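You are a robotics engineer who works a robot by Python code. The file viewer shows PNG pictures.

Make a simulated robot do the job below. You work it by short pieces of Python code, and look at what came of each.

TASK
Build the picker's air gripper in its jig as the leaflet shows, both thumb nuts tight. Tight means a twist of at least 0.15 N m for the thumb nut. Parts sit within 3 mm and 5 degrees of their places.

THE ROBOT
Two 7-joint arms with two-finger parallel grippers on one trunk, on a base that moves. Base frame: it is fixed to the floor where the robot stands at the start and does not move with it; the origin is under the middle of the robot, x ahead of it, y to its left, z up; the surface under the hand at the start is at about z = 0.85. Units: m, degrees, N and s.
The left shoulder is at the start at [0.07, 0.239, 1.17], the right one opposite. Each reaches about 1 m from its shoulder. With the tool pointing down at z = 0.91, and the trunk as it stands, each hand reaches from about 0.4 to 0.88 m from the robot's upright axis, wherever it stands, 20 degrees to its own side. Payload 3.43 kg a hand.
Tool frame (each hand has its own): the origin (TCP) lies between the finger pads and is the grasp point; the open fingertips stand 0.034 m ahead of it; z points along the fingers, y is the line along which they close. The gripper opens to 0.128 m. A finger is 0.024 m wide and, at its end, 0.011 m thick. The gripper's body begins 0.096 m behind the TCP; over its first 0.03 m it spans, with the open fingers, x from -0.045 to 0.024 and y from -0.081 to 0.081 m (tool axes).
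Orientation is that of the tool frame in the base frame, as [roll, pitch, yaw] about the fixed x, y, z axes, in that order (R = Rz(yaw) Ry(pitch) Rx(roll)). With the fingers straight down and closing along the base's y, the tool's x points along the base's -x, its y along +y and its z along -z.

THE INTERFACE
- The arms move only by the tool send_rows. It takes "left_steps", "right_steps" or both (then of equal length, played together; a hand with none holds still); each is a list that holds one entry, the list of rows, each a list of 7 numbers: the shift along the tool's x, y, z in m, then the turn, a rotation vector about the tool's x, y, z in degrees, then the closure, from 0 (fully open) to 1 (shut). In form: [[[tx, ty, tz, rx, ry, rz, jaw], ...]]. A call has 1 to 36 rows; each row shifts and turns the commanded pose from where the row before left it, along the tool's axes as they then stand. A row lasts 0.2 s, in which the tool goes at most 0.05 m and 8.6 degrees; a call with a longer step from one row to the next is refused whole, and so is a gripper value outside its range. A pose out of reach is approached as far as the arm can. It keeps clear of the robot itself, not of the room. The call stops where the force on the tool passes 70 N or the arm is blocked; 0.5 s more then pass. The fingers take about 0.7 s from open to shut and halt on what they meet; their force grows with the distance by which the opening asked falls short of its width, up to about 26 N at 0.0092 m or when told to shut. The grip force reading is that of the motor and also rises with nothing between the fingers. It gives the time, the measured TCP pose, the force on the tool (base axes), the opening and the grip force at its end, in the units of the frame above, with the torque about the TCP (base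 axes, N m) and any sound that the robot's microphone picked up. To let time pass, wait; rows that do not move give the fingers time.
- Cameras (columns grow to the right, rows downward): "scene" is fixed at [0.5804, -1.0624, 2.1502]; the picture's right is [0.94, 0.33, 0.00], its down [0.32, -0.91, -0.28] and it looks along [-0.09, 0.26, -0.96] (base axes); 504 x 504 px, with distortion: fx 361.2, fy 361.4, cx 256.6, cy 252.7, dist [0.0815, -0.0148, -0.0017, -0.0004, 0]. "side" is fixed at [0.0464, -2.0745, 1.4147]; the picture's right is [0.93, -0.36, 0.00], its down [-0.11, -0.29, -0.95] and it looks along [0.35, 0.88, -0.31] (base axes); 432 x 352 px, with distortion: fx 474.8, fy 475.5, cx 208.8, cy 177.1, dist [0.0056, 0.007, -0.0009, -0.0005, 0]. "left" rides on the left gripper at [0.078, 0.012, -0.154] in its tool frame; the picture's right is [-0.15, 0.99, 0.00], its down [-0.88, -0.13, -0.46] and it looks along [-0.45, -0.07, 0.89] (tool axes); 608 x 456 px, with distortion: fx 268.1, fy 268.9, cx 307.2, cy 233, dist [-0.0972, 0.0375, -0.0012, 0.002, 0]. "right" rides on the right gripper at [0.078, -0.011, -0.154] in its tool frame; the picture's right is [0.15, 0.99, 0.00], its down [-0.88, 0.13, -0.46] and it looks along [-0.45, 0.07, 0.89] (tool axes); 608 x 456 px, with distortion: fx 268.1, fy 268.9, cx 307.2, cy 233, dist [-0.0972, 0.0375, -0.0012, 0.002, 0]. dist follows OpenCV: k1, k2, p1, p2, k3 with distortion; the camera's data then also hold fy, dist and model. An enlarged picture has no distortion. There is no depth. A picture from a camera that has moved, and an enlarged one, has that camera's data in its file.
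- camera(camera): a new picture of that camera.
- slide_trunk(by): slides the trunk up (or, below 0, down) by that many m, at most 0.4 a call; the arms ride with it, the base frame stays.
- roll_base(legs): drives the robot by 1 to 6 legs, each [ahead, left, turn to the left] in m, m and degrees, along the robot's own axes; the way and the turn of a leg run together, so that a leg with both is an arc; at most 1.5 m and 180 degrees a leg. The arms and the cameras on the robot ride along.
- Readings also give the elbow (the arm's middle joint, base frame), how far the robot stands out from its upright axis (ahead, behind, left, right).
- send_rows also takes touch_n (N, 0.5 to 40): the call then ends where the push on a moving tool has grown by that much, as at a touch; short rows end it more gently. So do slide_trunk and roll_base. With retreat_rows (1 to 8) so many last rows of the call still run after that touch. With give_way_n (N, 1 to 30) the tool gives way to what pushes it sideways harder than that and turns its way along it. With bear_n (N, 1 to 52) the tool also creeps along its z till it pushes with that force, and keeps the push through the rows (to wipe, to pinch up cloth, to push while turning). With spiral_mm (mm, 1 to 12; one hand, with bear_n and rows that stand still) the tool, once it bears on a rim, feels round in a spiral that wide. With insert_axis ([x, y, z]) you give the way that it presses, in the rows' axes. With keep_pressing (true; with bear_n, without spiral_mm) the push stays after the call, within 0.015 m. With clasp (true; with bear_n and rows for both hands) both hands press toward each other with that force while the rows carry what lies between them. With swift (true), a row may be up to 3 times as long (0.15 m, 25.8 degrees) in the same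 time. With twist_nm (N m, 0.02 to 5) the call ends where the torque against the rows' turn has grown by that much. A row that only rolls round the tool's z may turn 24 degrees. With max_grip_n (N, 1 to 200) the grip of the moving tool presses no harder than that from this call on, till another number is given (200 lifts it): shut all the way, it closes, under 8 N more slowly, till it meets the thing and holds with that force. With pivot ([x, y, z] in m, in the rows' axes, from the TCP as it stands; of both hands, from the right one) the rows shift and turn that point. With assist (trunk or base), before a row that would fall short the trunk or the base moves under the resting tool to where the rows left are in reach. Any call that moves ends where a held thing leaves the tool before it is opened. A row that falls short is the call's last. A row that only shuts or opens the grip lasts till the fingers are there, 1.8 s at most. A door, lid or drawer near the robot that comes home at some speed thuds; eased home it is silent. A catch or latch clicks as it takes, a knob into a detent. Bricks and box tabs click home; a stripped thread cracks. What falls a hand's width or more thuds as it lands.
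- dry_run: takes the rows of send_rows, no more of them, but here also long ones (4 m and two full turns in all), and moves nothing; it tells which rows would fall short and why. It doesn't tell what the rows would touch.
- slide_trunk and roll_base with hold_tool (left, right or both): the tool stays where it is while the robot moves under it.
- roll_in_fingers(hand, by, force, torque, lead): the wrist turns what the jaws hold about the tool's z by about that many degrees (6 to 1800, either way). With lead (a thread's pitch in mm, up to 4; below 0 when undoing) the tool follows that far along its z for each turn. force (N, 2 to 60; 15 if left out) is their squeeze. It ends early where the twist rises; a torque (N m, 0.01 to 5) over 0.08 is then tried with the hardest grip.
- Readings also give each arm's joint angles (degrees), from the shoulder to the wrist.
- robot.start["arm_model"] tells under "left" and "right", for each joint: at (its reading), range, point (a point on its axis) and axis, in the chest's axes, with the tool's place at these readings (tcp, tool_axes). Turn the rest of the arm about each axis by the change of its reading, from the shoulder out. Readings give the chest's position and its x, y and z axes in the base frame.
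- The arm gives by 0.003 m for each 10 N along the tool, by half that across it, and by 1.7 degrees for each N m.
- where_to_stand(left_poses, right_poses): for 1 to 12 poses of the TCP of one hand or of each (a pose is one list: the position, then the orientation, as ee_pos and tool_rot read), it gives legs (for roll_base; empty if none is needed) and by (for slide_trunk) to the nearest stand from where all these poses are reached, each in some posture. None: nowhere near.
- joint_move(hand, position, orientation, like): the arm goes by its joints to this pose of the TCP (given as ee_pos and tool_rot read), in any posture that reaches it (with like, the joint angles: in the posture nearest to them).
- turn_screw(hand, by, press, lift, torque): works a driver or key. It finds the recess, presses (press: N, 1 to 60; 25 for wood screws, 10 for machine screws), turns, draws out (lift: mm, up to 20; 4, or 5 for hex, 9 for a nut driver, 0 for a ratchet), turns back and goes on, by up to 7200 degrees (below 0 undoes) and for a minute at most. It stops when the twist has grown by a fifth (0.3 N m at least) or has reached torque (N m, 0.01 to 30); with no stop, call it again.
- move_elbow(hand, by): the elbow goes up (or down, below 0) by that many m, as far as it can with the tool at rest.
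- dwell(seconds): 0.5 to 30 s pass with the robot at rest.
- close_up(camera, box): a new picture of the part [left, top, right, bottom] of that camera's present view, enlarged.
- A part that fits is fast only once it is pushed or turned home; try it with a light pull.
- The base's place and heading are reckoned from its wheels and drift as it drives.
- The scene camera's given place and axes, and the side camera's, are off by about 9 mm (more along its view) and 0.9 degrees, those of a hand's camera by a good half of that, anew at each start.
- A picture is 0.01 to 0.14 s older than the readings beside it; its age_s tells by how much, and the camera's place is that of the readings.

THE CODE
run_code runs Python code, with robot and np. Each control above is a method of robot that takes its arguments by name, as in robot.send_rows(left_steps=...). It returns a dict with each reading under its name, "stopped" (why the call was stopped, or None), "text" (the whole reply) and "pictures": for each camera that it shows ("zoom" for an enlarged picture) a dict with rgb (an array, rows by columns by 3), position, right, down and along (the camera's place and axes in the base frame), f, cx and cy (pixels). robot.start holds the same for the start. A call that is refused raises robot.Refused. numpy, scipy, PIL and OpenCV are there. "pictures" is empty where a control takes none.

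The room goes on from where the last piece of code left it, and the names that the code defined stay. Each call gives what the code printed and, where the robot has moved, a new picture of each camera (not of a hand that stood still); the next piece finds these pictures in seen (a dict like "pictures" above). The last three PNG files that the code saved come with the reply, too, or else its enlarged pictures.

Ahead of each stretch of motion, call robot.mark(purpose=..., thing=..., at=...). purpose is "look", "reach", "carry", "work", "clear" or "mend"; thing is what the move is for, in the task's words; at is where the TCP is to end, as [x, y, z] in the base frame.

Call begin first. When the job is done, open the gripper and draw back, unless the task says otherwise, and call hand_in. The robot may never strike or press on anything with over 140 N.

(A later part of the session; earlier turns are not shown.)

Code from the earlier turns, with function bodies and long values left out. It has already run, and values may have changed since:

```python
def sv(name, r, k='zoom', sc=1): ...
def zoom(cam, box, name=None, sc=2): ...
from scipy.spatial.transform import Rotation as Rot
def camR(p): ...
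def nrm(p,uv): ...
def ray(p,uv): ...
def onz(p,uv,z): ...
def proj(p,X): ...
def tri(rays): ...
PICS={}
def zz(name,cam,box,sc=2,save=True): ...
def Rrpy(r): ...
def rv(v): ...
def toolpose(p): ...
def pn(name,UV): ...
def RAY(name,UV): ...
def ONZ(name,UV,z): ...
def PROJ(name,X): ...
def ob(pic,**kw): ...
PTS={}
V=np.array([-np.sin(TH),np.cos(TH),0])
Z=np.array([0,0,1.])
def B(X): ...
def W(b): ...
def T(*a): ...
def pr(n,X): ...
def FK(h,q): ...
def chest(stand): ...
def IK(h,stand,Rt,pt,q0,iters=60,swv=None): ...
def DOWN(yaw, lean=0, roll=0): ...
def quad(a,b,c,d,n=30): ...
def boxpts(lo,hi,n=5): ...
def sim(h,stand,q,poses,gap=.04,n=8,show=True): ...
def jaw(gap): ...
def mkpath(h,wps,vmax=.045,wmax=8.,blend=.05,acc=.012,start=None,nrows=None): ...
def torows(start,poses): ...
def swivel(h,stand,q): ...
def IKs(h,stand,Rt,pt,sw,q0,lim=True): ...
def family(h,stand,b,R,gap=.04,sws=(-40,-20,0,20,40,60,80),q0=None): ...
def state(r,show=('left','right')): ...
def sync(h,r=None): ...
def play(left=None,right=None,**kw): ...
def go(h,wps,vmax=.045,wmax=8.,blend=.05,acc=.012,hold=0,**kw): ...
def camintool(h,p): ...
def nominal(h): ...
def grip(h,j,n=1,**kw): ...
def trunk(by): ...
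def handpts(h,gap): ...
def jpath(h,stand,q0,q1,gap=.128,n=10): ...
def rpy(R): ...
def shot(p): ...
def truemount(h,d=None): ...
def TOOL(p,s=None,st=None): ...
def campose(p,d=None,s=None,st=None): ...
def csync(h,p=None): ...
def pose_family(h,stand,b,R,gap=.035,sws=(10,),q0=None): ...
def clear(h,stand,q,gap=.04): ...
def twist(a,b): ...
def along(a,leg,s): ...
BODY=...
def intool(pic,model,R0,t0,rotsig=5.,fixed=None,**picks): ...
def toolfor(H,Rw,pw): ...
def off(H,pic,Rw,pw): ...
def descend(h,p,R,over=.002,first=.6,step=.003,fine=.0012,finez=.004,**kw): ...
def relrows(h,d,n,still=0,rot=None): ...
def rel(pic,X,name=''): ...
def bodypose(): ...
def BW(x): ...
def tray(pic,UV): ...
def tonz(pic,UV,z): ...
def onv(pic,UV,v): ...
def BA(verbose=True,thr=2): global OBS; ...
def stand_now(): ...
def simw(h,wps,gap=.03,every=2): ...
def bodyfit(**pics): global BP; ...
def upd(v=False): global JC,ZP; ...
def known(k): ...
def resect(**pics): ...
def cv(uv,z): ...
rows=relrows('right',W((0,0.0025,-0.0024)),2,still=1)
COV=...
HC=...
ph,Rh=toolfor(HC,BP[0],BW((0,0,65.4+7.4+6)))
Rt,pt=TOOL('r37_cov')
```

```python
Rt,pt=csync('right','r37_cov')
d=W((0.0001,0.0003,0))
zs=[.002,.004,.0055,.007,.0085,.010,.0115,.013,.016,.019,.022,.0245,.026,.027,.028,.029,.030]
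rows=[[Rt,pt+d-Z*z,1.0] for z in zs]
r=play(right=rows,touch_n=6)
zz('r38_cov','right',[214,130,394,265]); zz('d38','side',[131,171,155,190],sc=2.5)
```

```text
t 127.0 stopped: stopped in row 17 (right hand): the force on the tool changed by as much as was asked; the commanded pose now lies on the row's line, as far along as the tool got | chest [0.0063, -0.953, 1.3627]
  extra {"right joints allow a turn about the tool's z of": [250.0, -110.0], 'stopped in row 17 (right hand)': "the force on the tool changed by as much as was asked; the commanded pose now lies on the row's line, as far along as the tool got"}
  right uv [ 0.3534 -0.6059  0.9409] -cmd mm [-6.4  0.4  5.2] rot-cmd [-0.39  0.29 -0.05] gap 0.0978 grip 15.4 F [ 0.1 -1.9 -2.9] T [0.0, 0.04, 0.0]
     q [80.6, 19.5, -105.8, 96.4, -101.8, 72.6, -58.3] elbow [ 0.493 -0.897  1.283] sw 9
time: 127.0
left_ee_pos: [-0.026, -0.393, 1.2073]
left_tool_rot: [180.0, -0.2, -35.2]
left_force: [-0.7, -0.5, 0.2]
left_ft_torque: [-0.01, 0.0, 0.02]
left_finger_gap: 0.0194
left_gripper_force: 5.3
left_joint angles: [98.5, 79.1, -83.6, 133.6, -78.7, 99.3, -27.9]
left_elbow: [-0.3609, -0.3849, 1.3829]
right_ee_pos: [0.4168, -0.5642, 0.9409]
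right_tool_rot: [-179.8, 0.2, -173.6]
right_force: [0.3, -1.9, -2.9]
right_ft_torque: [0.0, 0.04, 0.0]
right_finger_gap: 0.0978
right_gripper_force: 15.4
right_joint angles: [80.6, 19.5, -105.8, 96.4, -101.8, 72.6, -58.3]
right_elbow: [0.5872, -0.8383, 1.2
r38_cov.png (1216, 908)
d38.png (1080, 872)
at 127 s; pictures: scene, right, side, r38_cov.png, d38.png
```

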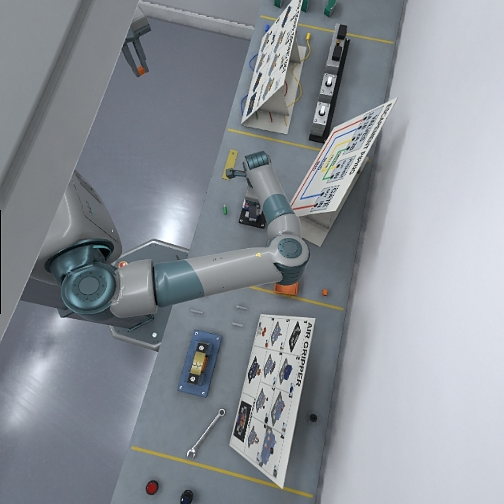

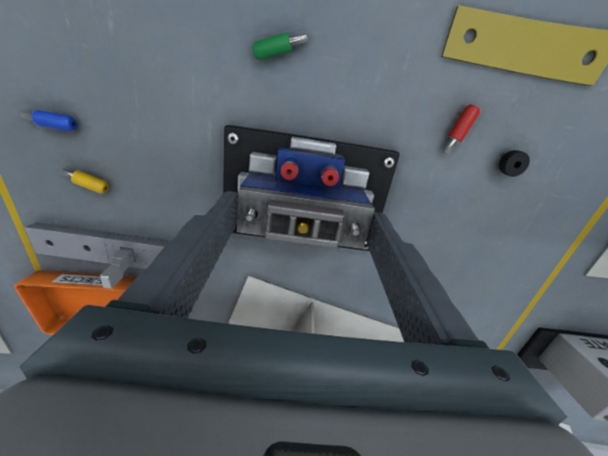

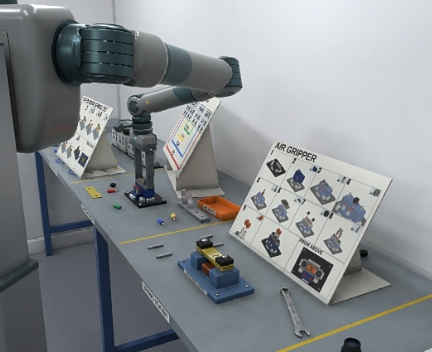

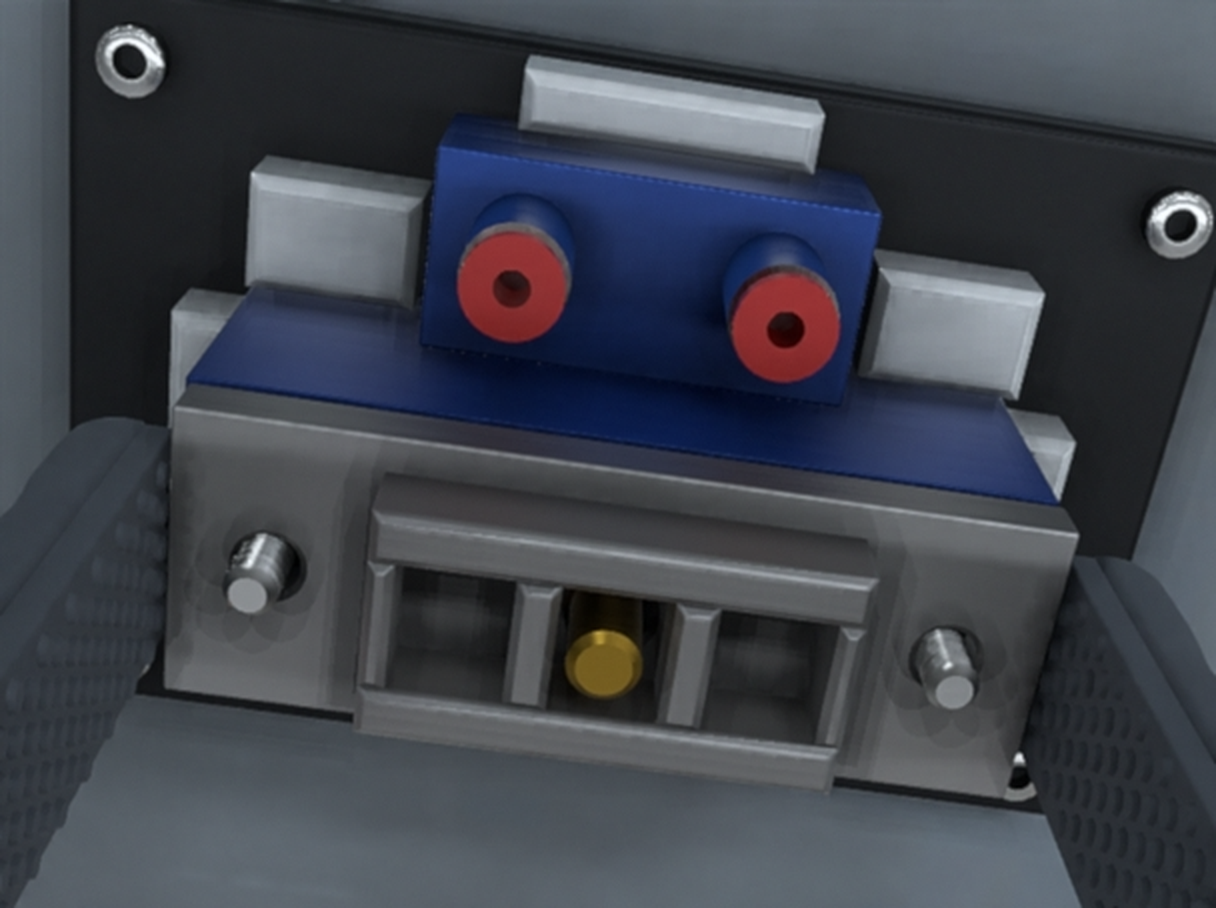

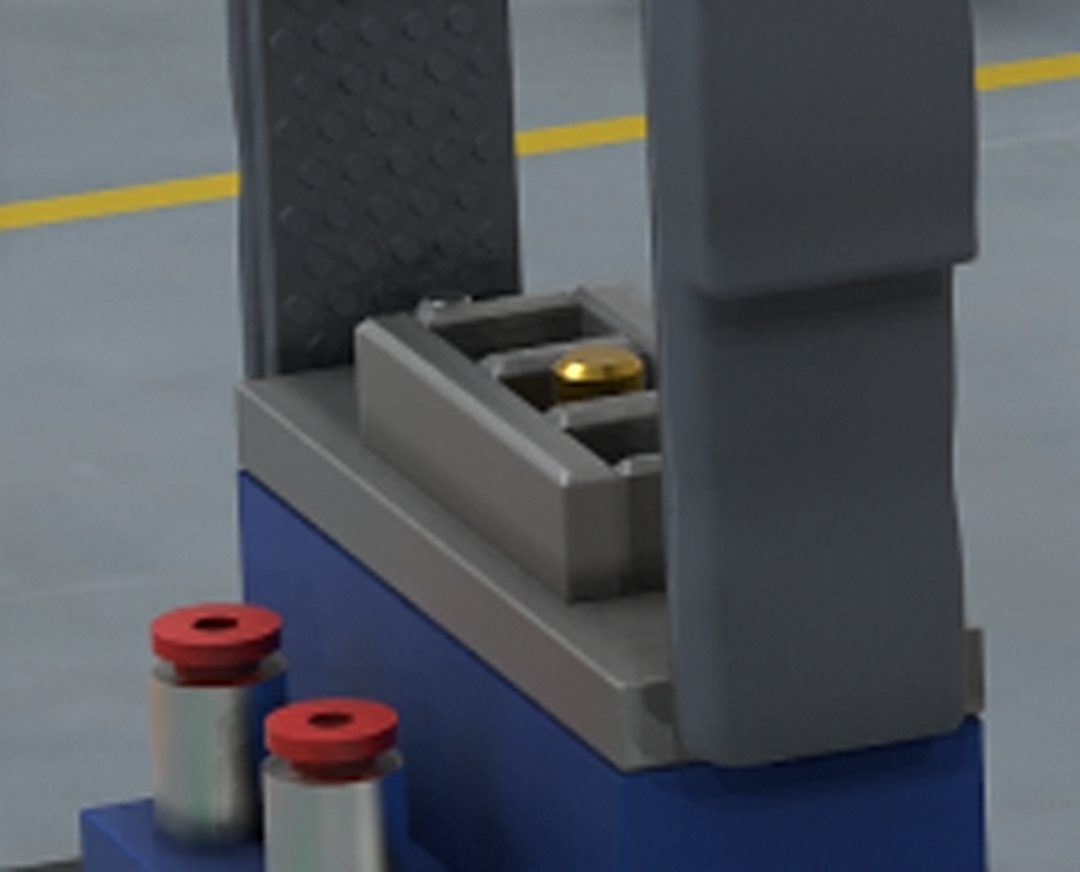

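```python
N1=W((0.301,-0.426,0.865))
zz('r38_nut','right',[480,135,548,186]); zz('s38_nut','scene',[244,154,260,170]); zz('d38_nut','side',[104,181,120,194],sc=2.5)
print([k for k in PTS])
```

```text
r38_nut.png (1216, 908)
s38_nut.png (1008, 1008)
d38_nut.png (1080, 872)
['jFL', 'jBL', 'jFR', 'jBR', 'nut1', 'yhL', 'yhR', 'cvL', 'cvR', 'fit1', 'fit2', 'pist', 'agBL', 'g1', 'g2', 'g3', 'g4', 'p1', 'p2', 'p3', 'p4', 'vb', 'stL', 'stR', 'bore', 'hL', 'hR', 'escBL', 'yl2', 'bTFL', 'bTBL', 'bPL', 'bBFL', 'pdA', 'pdB', 'pdC', 'pdD', 'pdAb', 'qA', 'qB', 'qC', 'qD', 'qAb', 'bTFR', 'bTBR', 'bPR', 'bBFR', 'bPBL', 'bPBR', 'vb2', 'cv1', 'cv2', 'cv3', 'cv4', 'jw1', 'jw2', 'rk1', 'rk2', 'rk3', 'nA', 'nB', 'nC', 'nD', 'nE', 'nF', 'nG', 'nH', 'nI', 'nJ', 'nK', 'nL', 'nM', 'stL_7', 'hR_7', 'hL_7', 'bTFL_7', 'bTFR_7', 'bTBR_7', 'bPL_7', 'bPR_7', 'bBFR_7', 'bPBR_7', 'hR_8', 'hL_8', 'bTFL_8', 'bTFR_8', 'bTBR_8', 'bPL_8', 'bPR_8', 'bPBR_8', 'B_bTBR', 'B_stR', 'B_hR', 'B_bTFR', 'B_bPL', 'B_bPR', 'B_stL', 'B_bTFL', 'F_L', 'spr', 'escF', 'yl2b', 'p1A', 'p1B', 'p1C', 'p1D', 'sp_BL', 'pistH']
at 127 s; pictures: r38_nut.png, s38_nut.png, d38_nut.png
```

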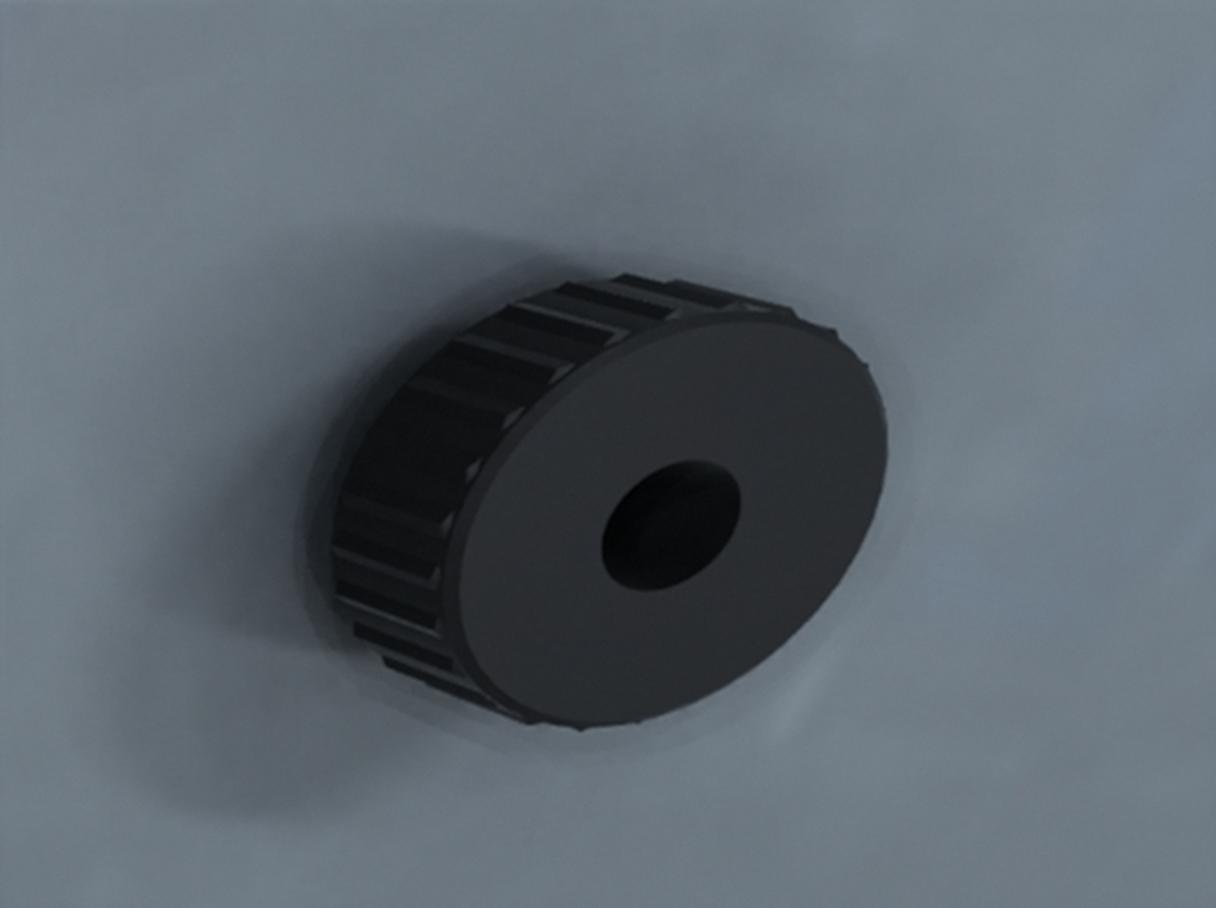

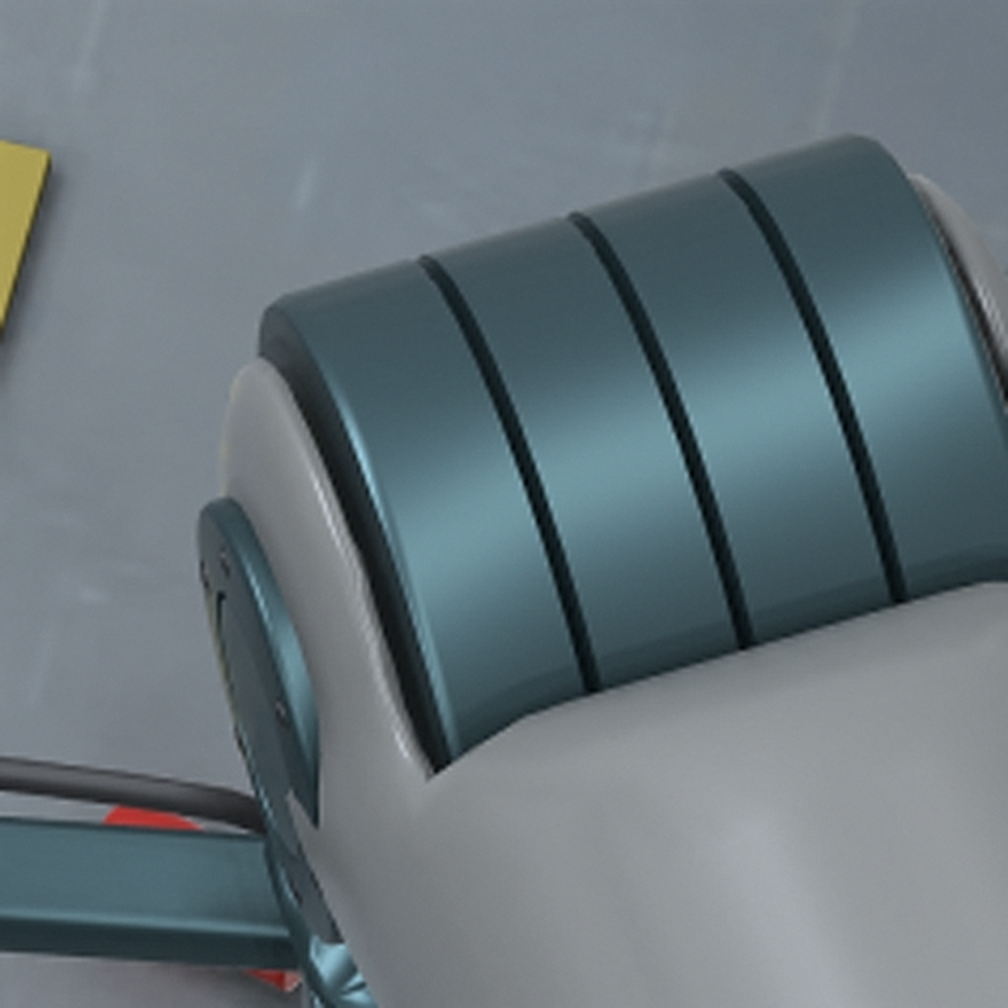

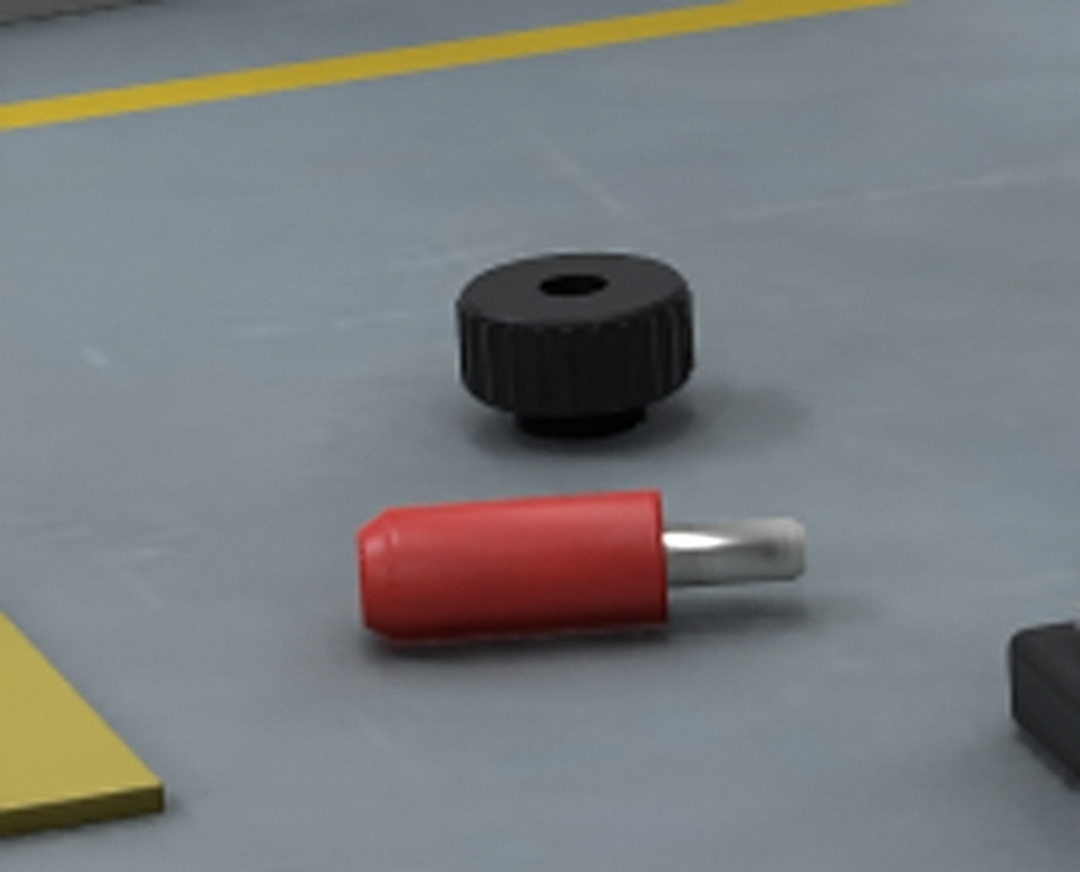

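```python
resect(r38_cov=dict(jFR=(130,62),jFL=(1180,224),F_R=(513,288),F_L=(785,329),bTFR=(188,381),bTFL=(1061,505),bPL=(881,214),bPR=(439,146),stR=(246,594),stL=(954,690)))
X,e=T('r38_nut',(671,525),'d38_nut',(573,285)); print('nut1',(B(X)*1000).round(1),e, (B(PTS['nut1'])*1000).round(1))
v1=X@V
for nm,uv in dict(l=(456,305),r=(693,295),top=(573,285),colL=(514,421),colR=(647,417),colC=(580,419),kb=(578,381)).items(): print(nm,(B(onv('d38_nut',uv,v1))*1000).round(1))
o,d=RAY('d38_nut',(573,285)); dist=(X-o)@d/np.linalg.norm(d); s=dist/PICS['d38_nut']['f']/2.5*1000; print('mm/px',s,'dia',237*s,'collar',133*s,'hole',68*s)
# guide heights from the side
for nm,uv,v in [('guide base',(568,601),-26),('guide top edge',(567,484),-26),('fl top',(622,688),-48.7),('fl bot',(622,771),-48.7)]:
    print(nm,((onv('d38',uv,BW((0,v,0))@V)-BP[1])@BP[0]*1000).round(1))
# top circle in the hand picture
pts=[(888,440),(760,312),(581,729),(443,600),(480,470),(860,560)]
print([np.linalg.norm((ONZ('r38_nut',p,X[2]-.0007)-X)[:2]).round(4) for p in pts])
```

```text
resect [-0.4 -0.6 -0.4] [ 0.02  0.05 -0.  ] rms 1.01 max 2.2
nut1 [ 301.2 -427.5  863.8] [0.0, 0.0] [ 301.  -427.2  864.1]
l [ 289.6 -427.5  863.6]
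r [ 313.  -427.5  861. ]
top [ 301.2 -427.5  863.8]
colL [ 294.5 -427.5  851. ]
colR [ 307.7 -427.5  849.3]
colC [ 301.  -427.5  850.2]
kb [ 301.1 -427.5  854. ]
mm/px 0.09865328059857557 dia 23.38082750186241 collar 13.120886319610552 hole 6.708423080703139
guide base [-12.6 -26.   51.7]
guide top edge [-12.2 -26.   62.4]
fl top [-16.2 -48.6  51. ]
fl bot [-16.5 -48.6  43.5]
[np.float64(0.0109), np.float64(0.0106), np.float64(0.0109), np.float64(0.0106), np.float64(0.0107), np.float64(0.0112)]
at 127 s; pictures: none, as the robot has not moved
```

```python
N1=X.copy(); PTS['nut1']=N1
zz('r38_plug','right',[430,90,550,180])
Rt,pt=csync('right','r38_cov')
wps=[(pt+Z*0.04,DOWN(0),jaw(.11)),(np.r_[N1[:2],0.975],DOWN(0),jaw(.036)),(np.r_[N1[:2],0.8928],DOWN(0),jaw(.036))]
simw('right',wps,.036)
```

```text
r38_plug.png (1216, 908)
model offset [-3.4  2.5  5.8]
11 rows; worst ('hand-ESC', 0.09, array([ 0.361, -0.606,  0.945])) err 0.000 end [  74.   -8. -104.   52.  -96.   71.  -75.] [ 0.35 -0.74  1.24] {'hand-CH': 0.093, 'wrist-CH': 0.128, 'fore-CH': 0.133}
at 127 s; pictures: r38_plug.png
```

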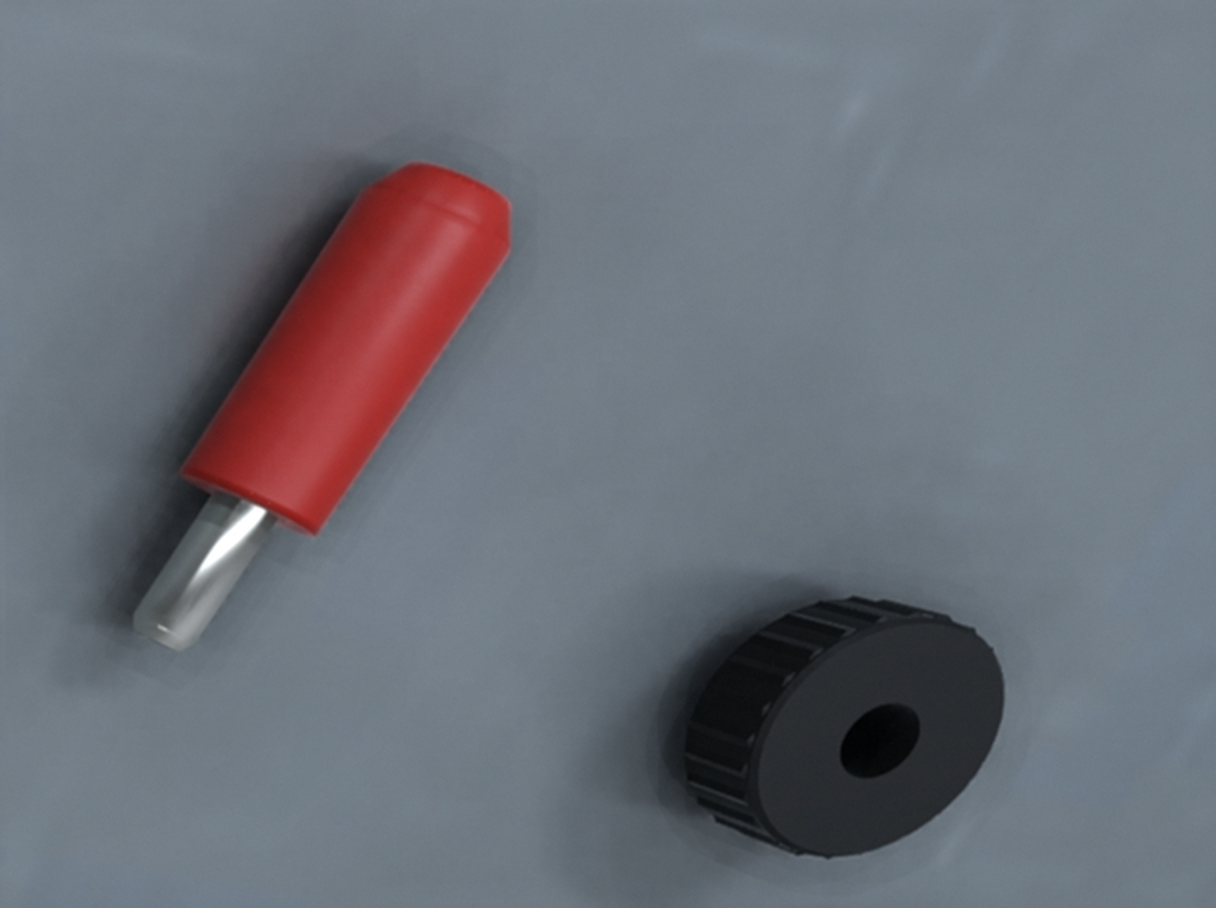

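```python
print(B(ONZ('r38_plug',(512,235),.857)),B(ONZ('r38_plug',(318,532),.857)))
robot.mark(purpose='clear',thing='cover',at=[float(x) for x in pt+Z*0.04])
r=grip('right',jaw(.11))
robot.mark(purpose='reach',thing='thumb nut',at=[float(N1[0]),float(N1[1]),0.8928])
wps=[(pt+Z*0.045,DOWN(0),jaw(.11)),(np.r_[N1[:2],0.975],DOWN(0),jaw(.036)),(np.r_[N1[:2],0.906],DOWN(0),jaw(.036))]
r=go('right',wps,blend=.025,hold=2)
zz('r39_nut','right',[240,150,360,240]); zz('d39_nut','side',[104,181,120,194],sc=2.5); zz('d39','side',[131,171,155,190],sc=2.5)
```

```text
[ 0.267  -0.4749  0.857 ] [ 0.2922 -0.481   0.857 ]
t 127.5 stopped: None | chest [0.0061, -0.9531, 1.3629]
  extra {"right joints allow a turn about the tool's z of": [250.0, -110.0]}
  right uv [ 0.3539 -0.6063  0.9413] -cmd mm [-6.6 -0.7  2.2] rot-cmd [ 0.19 -0.6   0.11] gap 0.1098 grip 0.0 F [0.8 0.3 0. ] T [0.0, -0.01, 0.02]
     q [80.7, 19.4, -106.0, 96.7, -102.3, 72.8, -57.8] elbow [ 0.492 -0.893  1.288] sw 9
t 130.6 stopped: None | chest [0.0058, -0.9523, 1.3637]
  extra {"right joints allow a turn about the tool's z of": [250.0, -90.0]}
  right uv [ 0.2938 -0.4291  0.9058] -cmd mm [-7.4 -1.6 -0.2] rot-cmd [ 0.  -0.1  0.2] gap 0.0364 grip 0.1 F [0.1 0.9 0.3] T [0.03, -0.01, 0.01]
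     q [75.1, -7.3, -102.8, 55.7, -96.8, 72.7, -72.6] elbow [ 0.359 -0.751  1.249] sw 4
r39_nut.png (1216, 908)
d39_nut.png (1080, 872)
d39.png (1080, 872)
at 131 s; pictures: scene, right, side, r39_nut.png, d39_nut.png, d39.png
```

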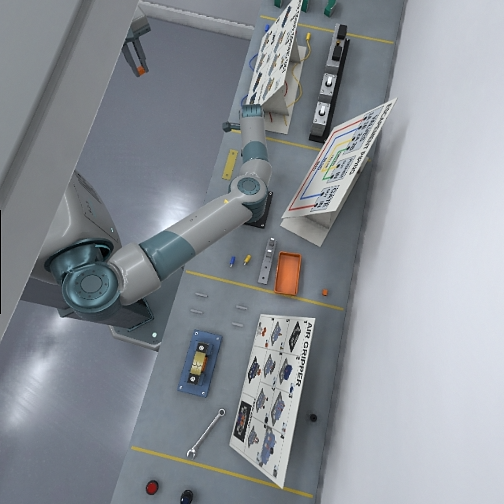

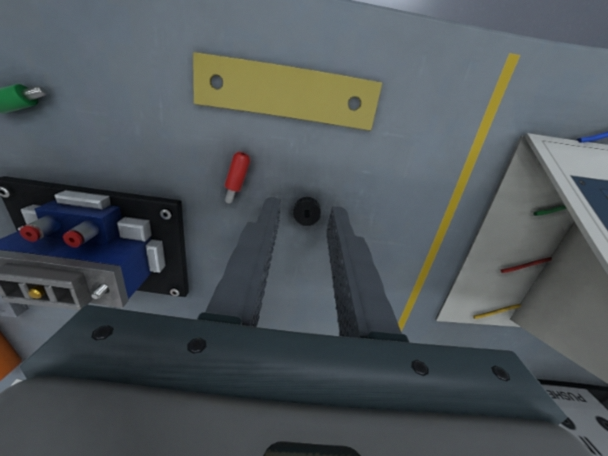

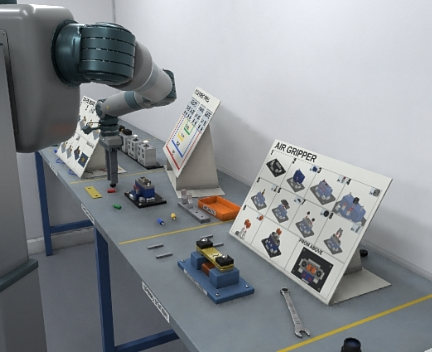

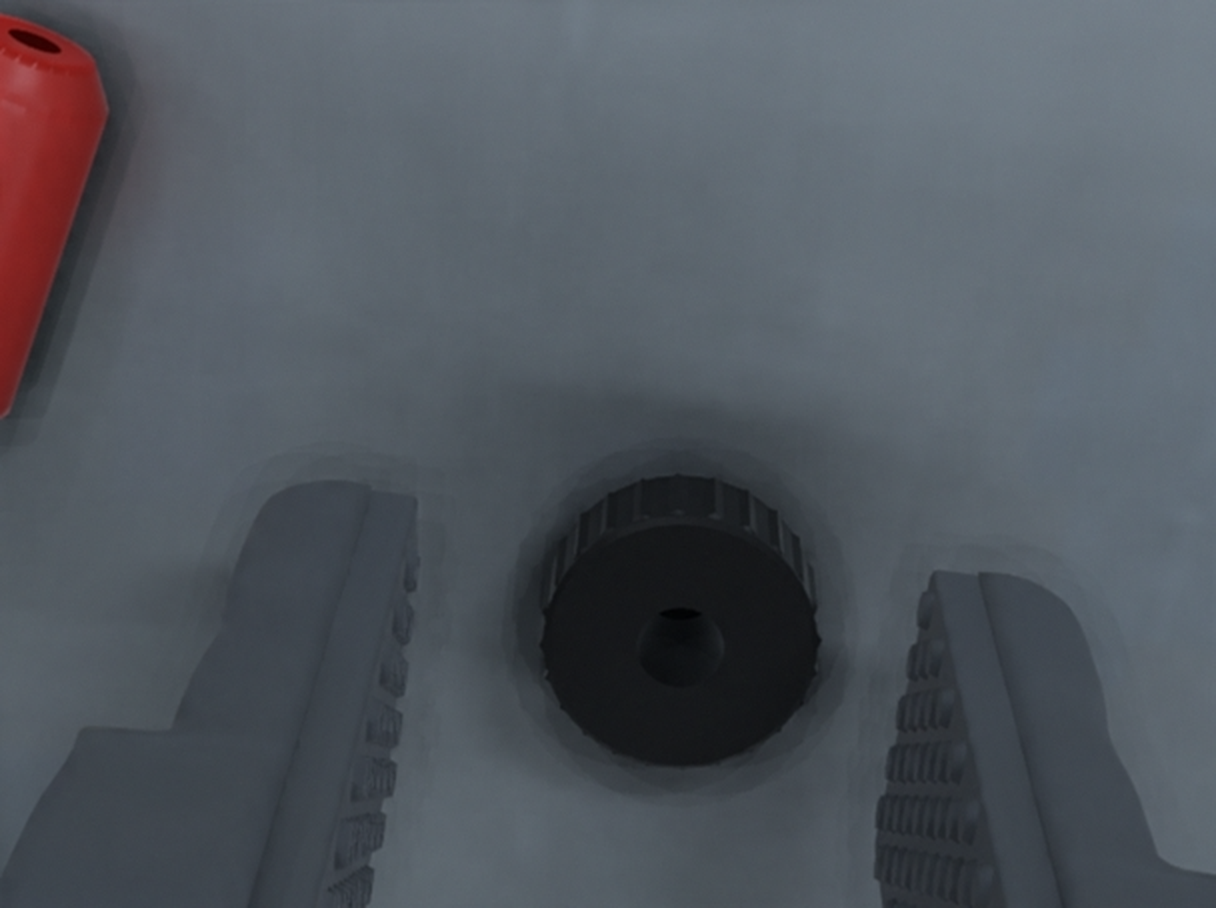

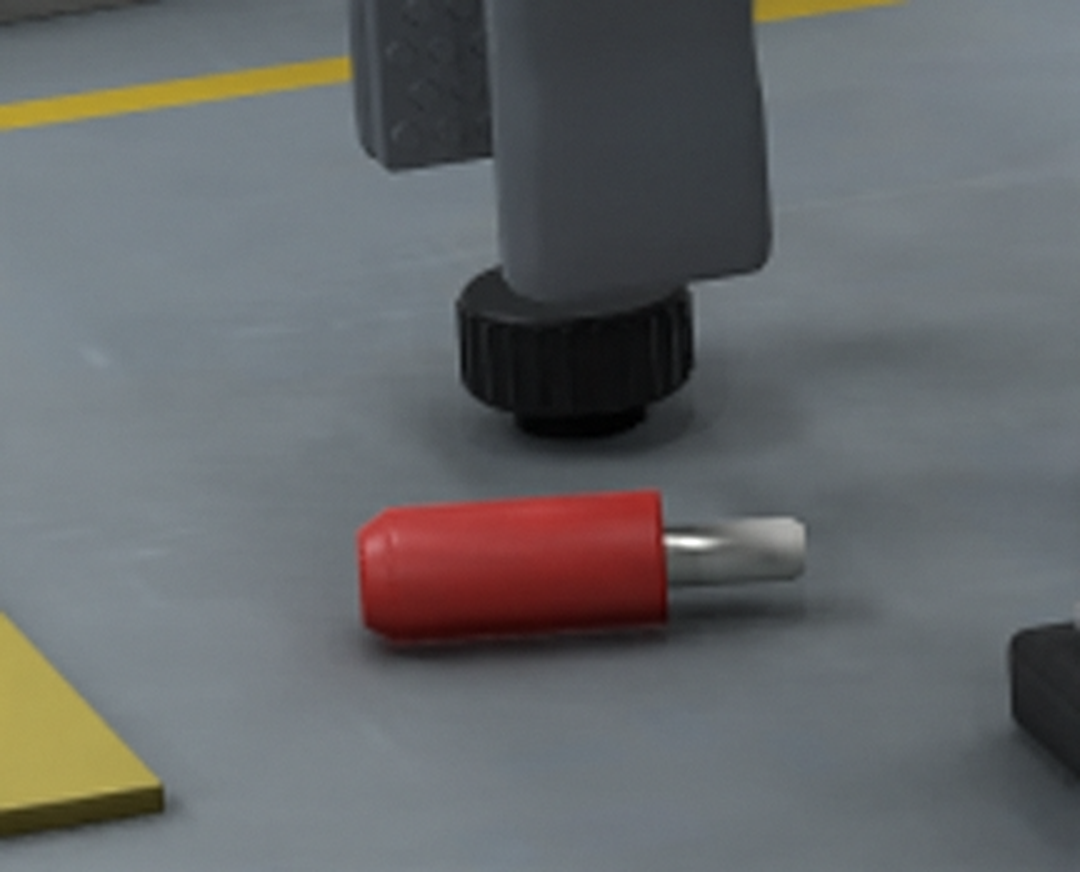

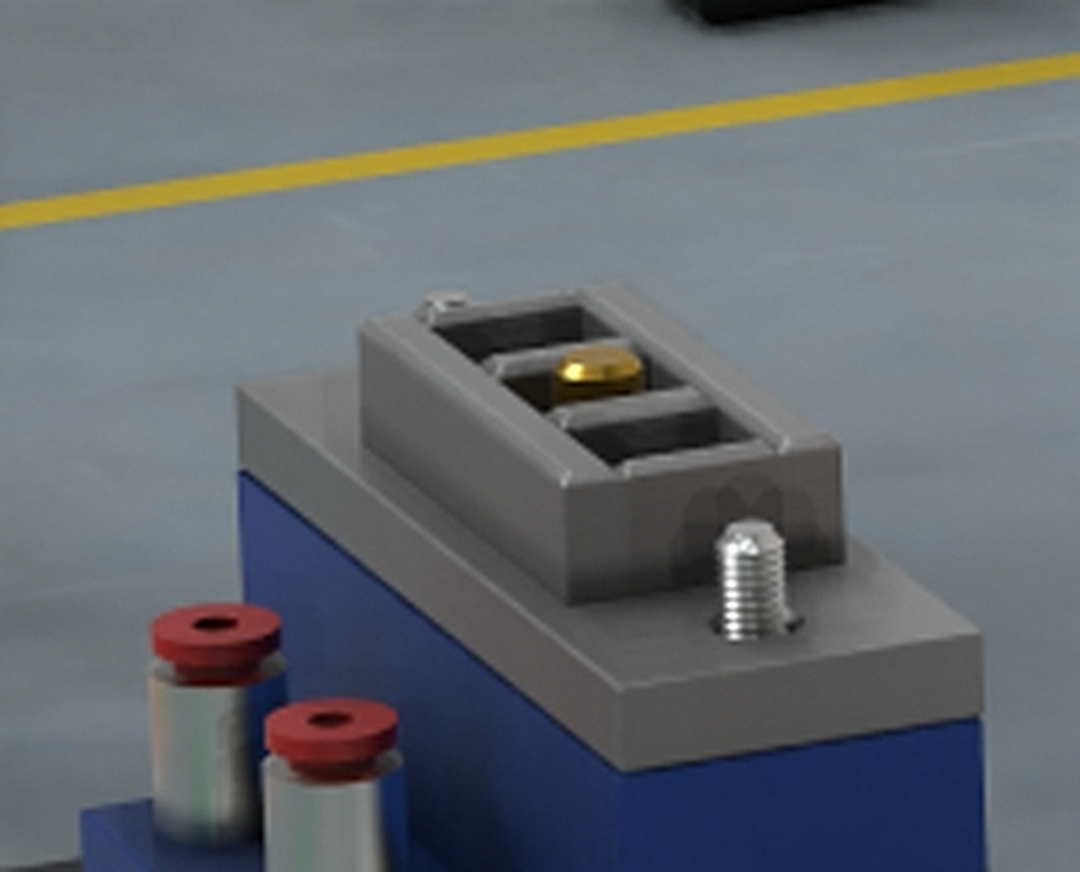

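```python
zz('r39_wide','right',[120,50,420,320])
for k in ['jFL','jBL','yhL','yhR','nut1']: print(k,PROJ('r39_wide',PTS[k]).round(0))
rel('r39_nut',N1,'nut')
Rt,pt=TOOL('r39_nut'); zt=pt[2]-N1[2]
for z in (zt-.001,zt,zt+.001):
    a,b=tonz('r39_nut',(541,645),z+.0007),tonz('r39_nut',(820,640),z+.0007)
    print(round(z,4),(tonz('r39_nut',(680,647),z)*1000).round(2),np.linalg.norm(a-b).round(4))
```

```text
r39_wide.png (1216, 908)
jFL [274. 554.]
jBL [303. 810.]
yhL [890. 192.]
yhR [435. 115.]
nut1 [735. 554.]
nut minus tool, uv mm [  0.16   1.14 -41.99] tool tilt [-0.01 -0.15  0.03]
0.041 [-0.13  2.01 40.99] 0.0217
0.042 [-0.56  2.07 41.99] 0.0219
0.043 [-0.99  2.13 42.99] 0.022
at 131 s; pictures: r39_wide.png
```

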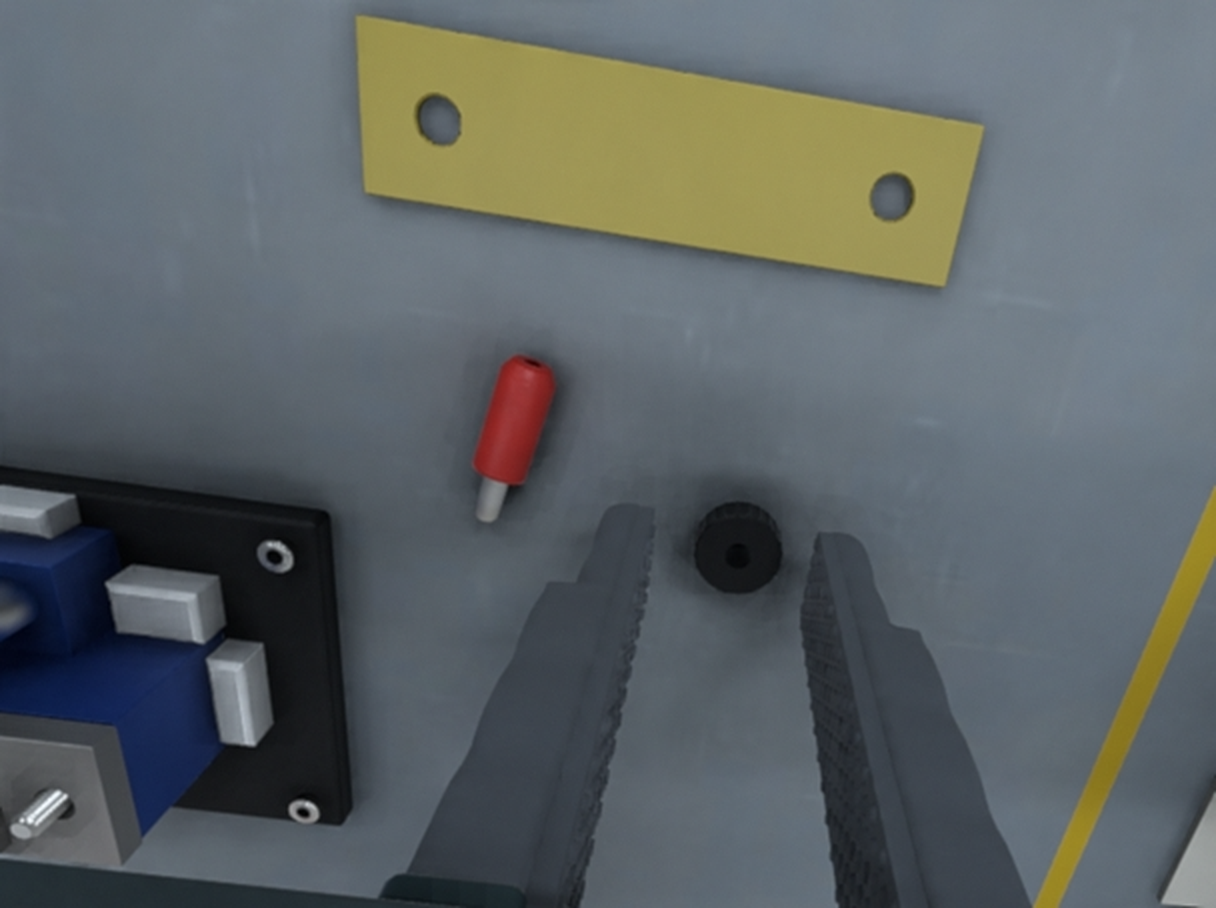

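```python
resect(r39_wide=dict(jFL=(275,556),jBL=(304,810),yhL=(892,196),yhR=(438,119)),r39_nut=dict(nut1=(680,647)))
rel('r39_nut',N1,'nut')
Rt,pt=csync('right','r39_nut')
Xn=ONZ('r39_nut',(680,647),N1[2]); print(B(Xn-pt)*1000)
tg=Xn+Z*0.029
r=go('right',[(tg+Z*0.004,DOWN(0),jaw(.032)),(tg,None,None)],acc=.003,hold=1)
zz('r40_nut','right',[240,150,360,240]); zz('d40_nut','side',[104,181,120,194],sc=2.5)
```

```text
resect [-0.5 -0.8 -0.1] [ 0.03 -0.    0.07] rms 0.81 max 1.3
nut minus tool, uv mm [  0.64   1.95 -41.87] tool tilt [ 0.02 -0.15  0.1 ]
[  0.6157   2.0834 -41.8735]
t 132.0 stopped: None | chest [0.006, -0.9524, 1.3637]
  extra {"right joints allow a turn about the tool's z of": [250.0, -90.0]}
  right uv [ 0.2941 -0.4244  0.8939] -cmd mm [-7.1  2.9  1.1] rot-cmd [-0.  -0.   0.2] gap 0.0324 grip 0.1 F [-0.   0.6  0.2] T [0.0, -0.02, 0.01]
     q [74.0, -8.6, -103.0, 52.4, -96.8, 72.0, -74.4] elbow [ 0.348 -0.747  1.242] sw 4
r40_nut.png (1216, 908)
d40_nut.png (1080, 872)
at 132 s; pictures: scene, right, side, r40_nut.png, d40_nut.png
```

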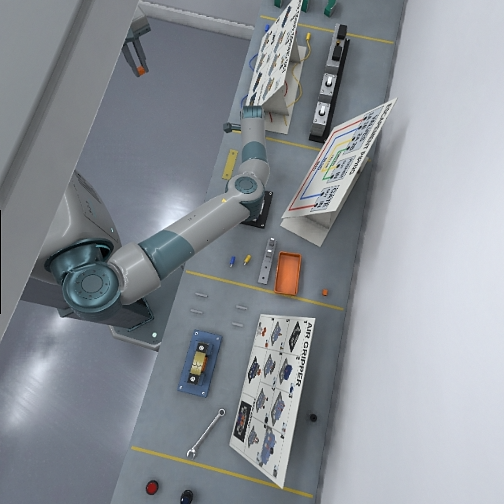

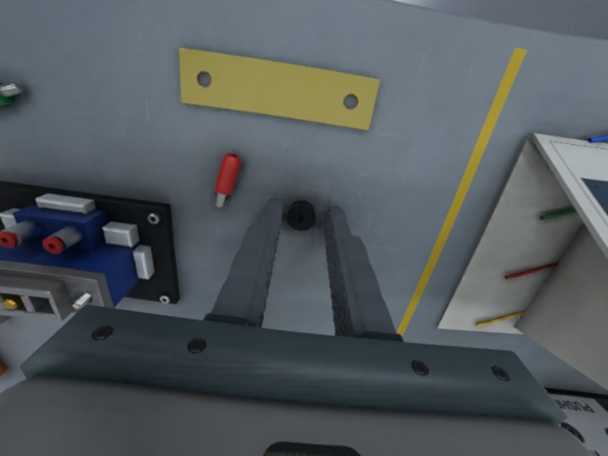

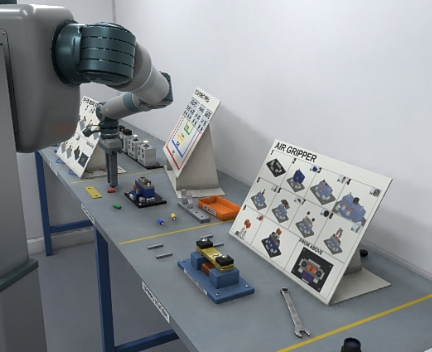

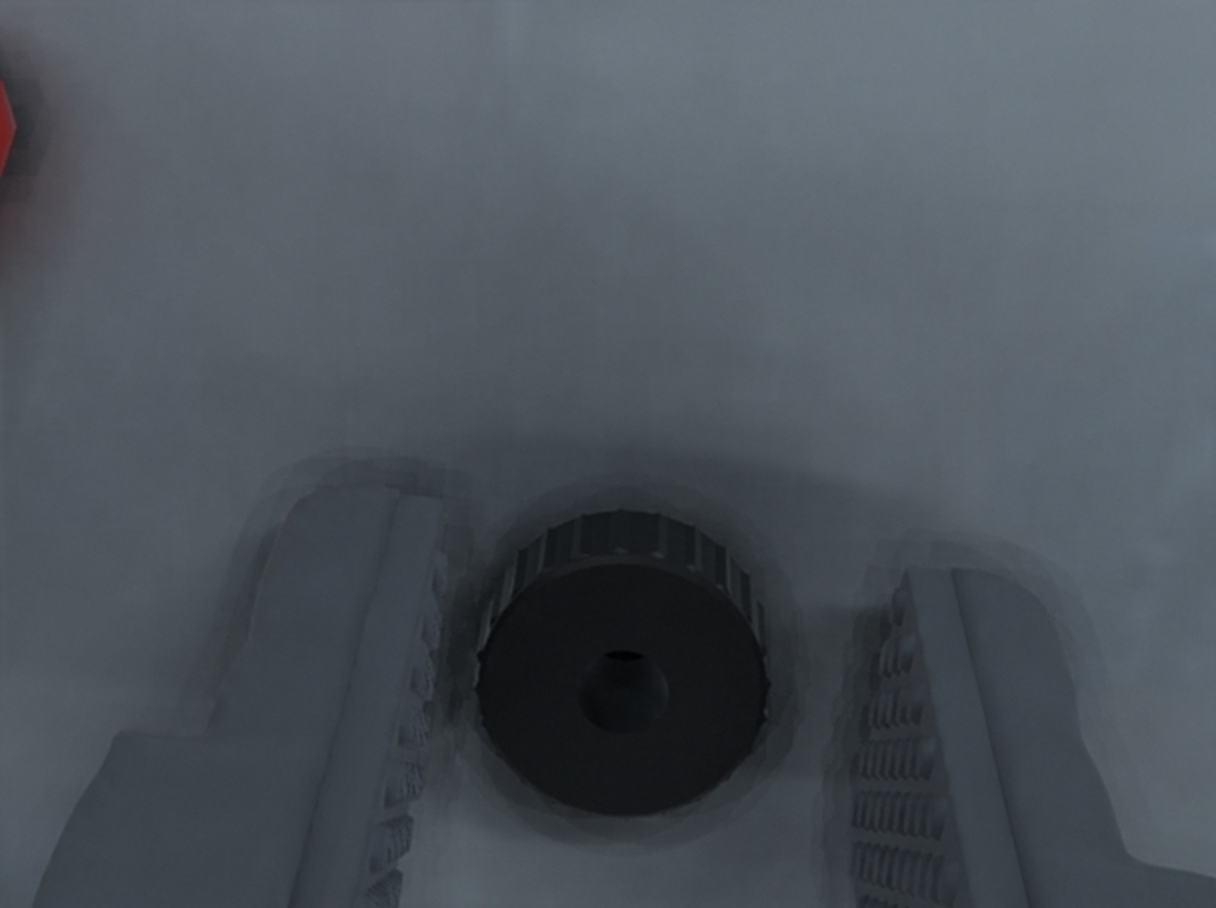

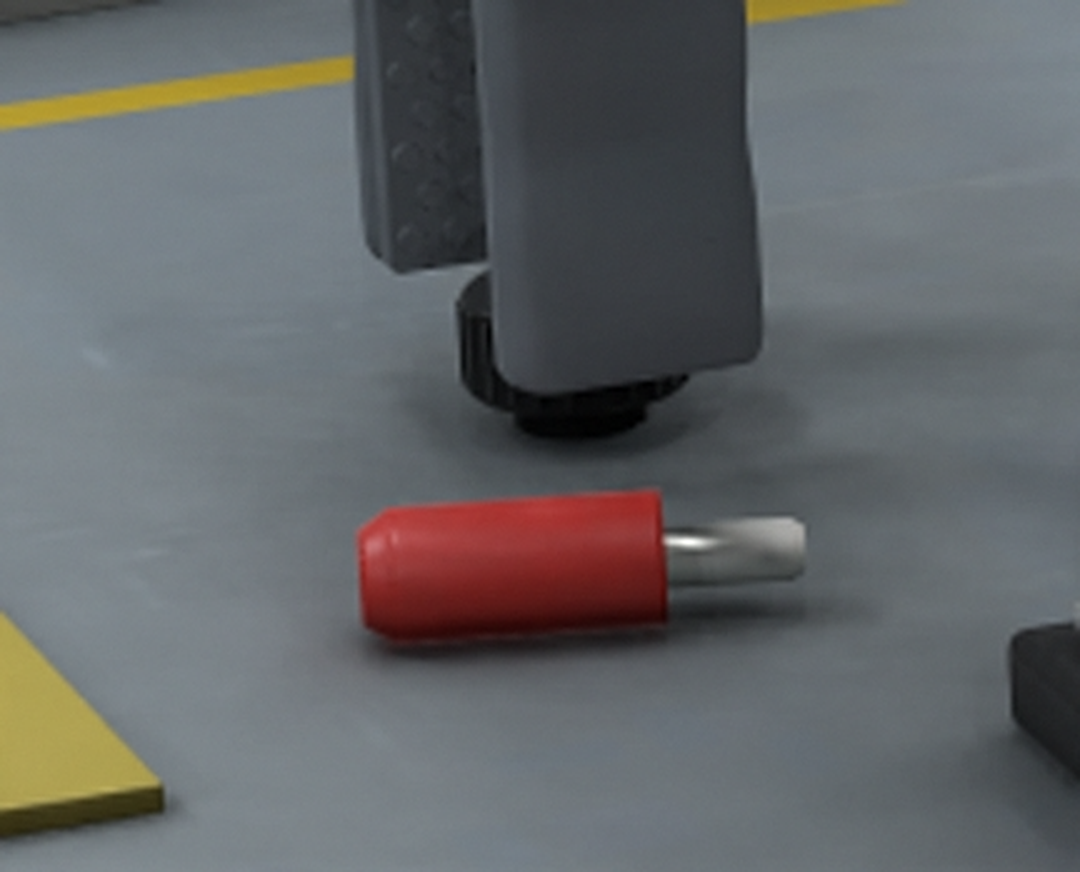

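```python
zz('r40_wide','right',[120,50,420,320])
for k in ['jFL','jBL','yhL','yhR','nut1']: print(k,PROJ('r40_wide',PTS[k]).round(0))
Rt,pt=TOOL('r40_nut'); zt=pt[2]-N1[2]
for z in (zt-.001,zt,zt+.001):
    a,b=tonz('r40_nut',(474,688),z+.0007),tonz('r40_nut',(771,686),z+.0007)
    print(round(z,4),(tonz('r40_nut',(623,691),z)*1000).round(2),np.linalg.norm(a-b).round(4))
# fingertip height from the side picture: far pad's lower edge
print((B(onv('d40_nut',(404,272),(pt@V)+.0162))*1000).round(1), B(pt)*1000)
```

```text
r40_wide.png (1216, 908)
jFL [227. 566.]
jBL [265. 831.]
yhL [871. 184.]
yhR [387. 103.]
nut1 [711. 566.]
0.0304 [ 0.3  -2.3  30.37] 0.022
0.0314 [-0.16 -2.26 31.37] 0.0222
0.0324 [-0.61 -2.21 32.37] 0.0223
[ 290.5 -406.7  860.8] [ 301.7772 -422.8946  895.1741]
at 132 s; pictures: r40_wide.png
```

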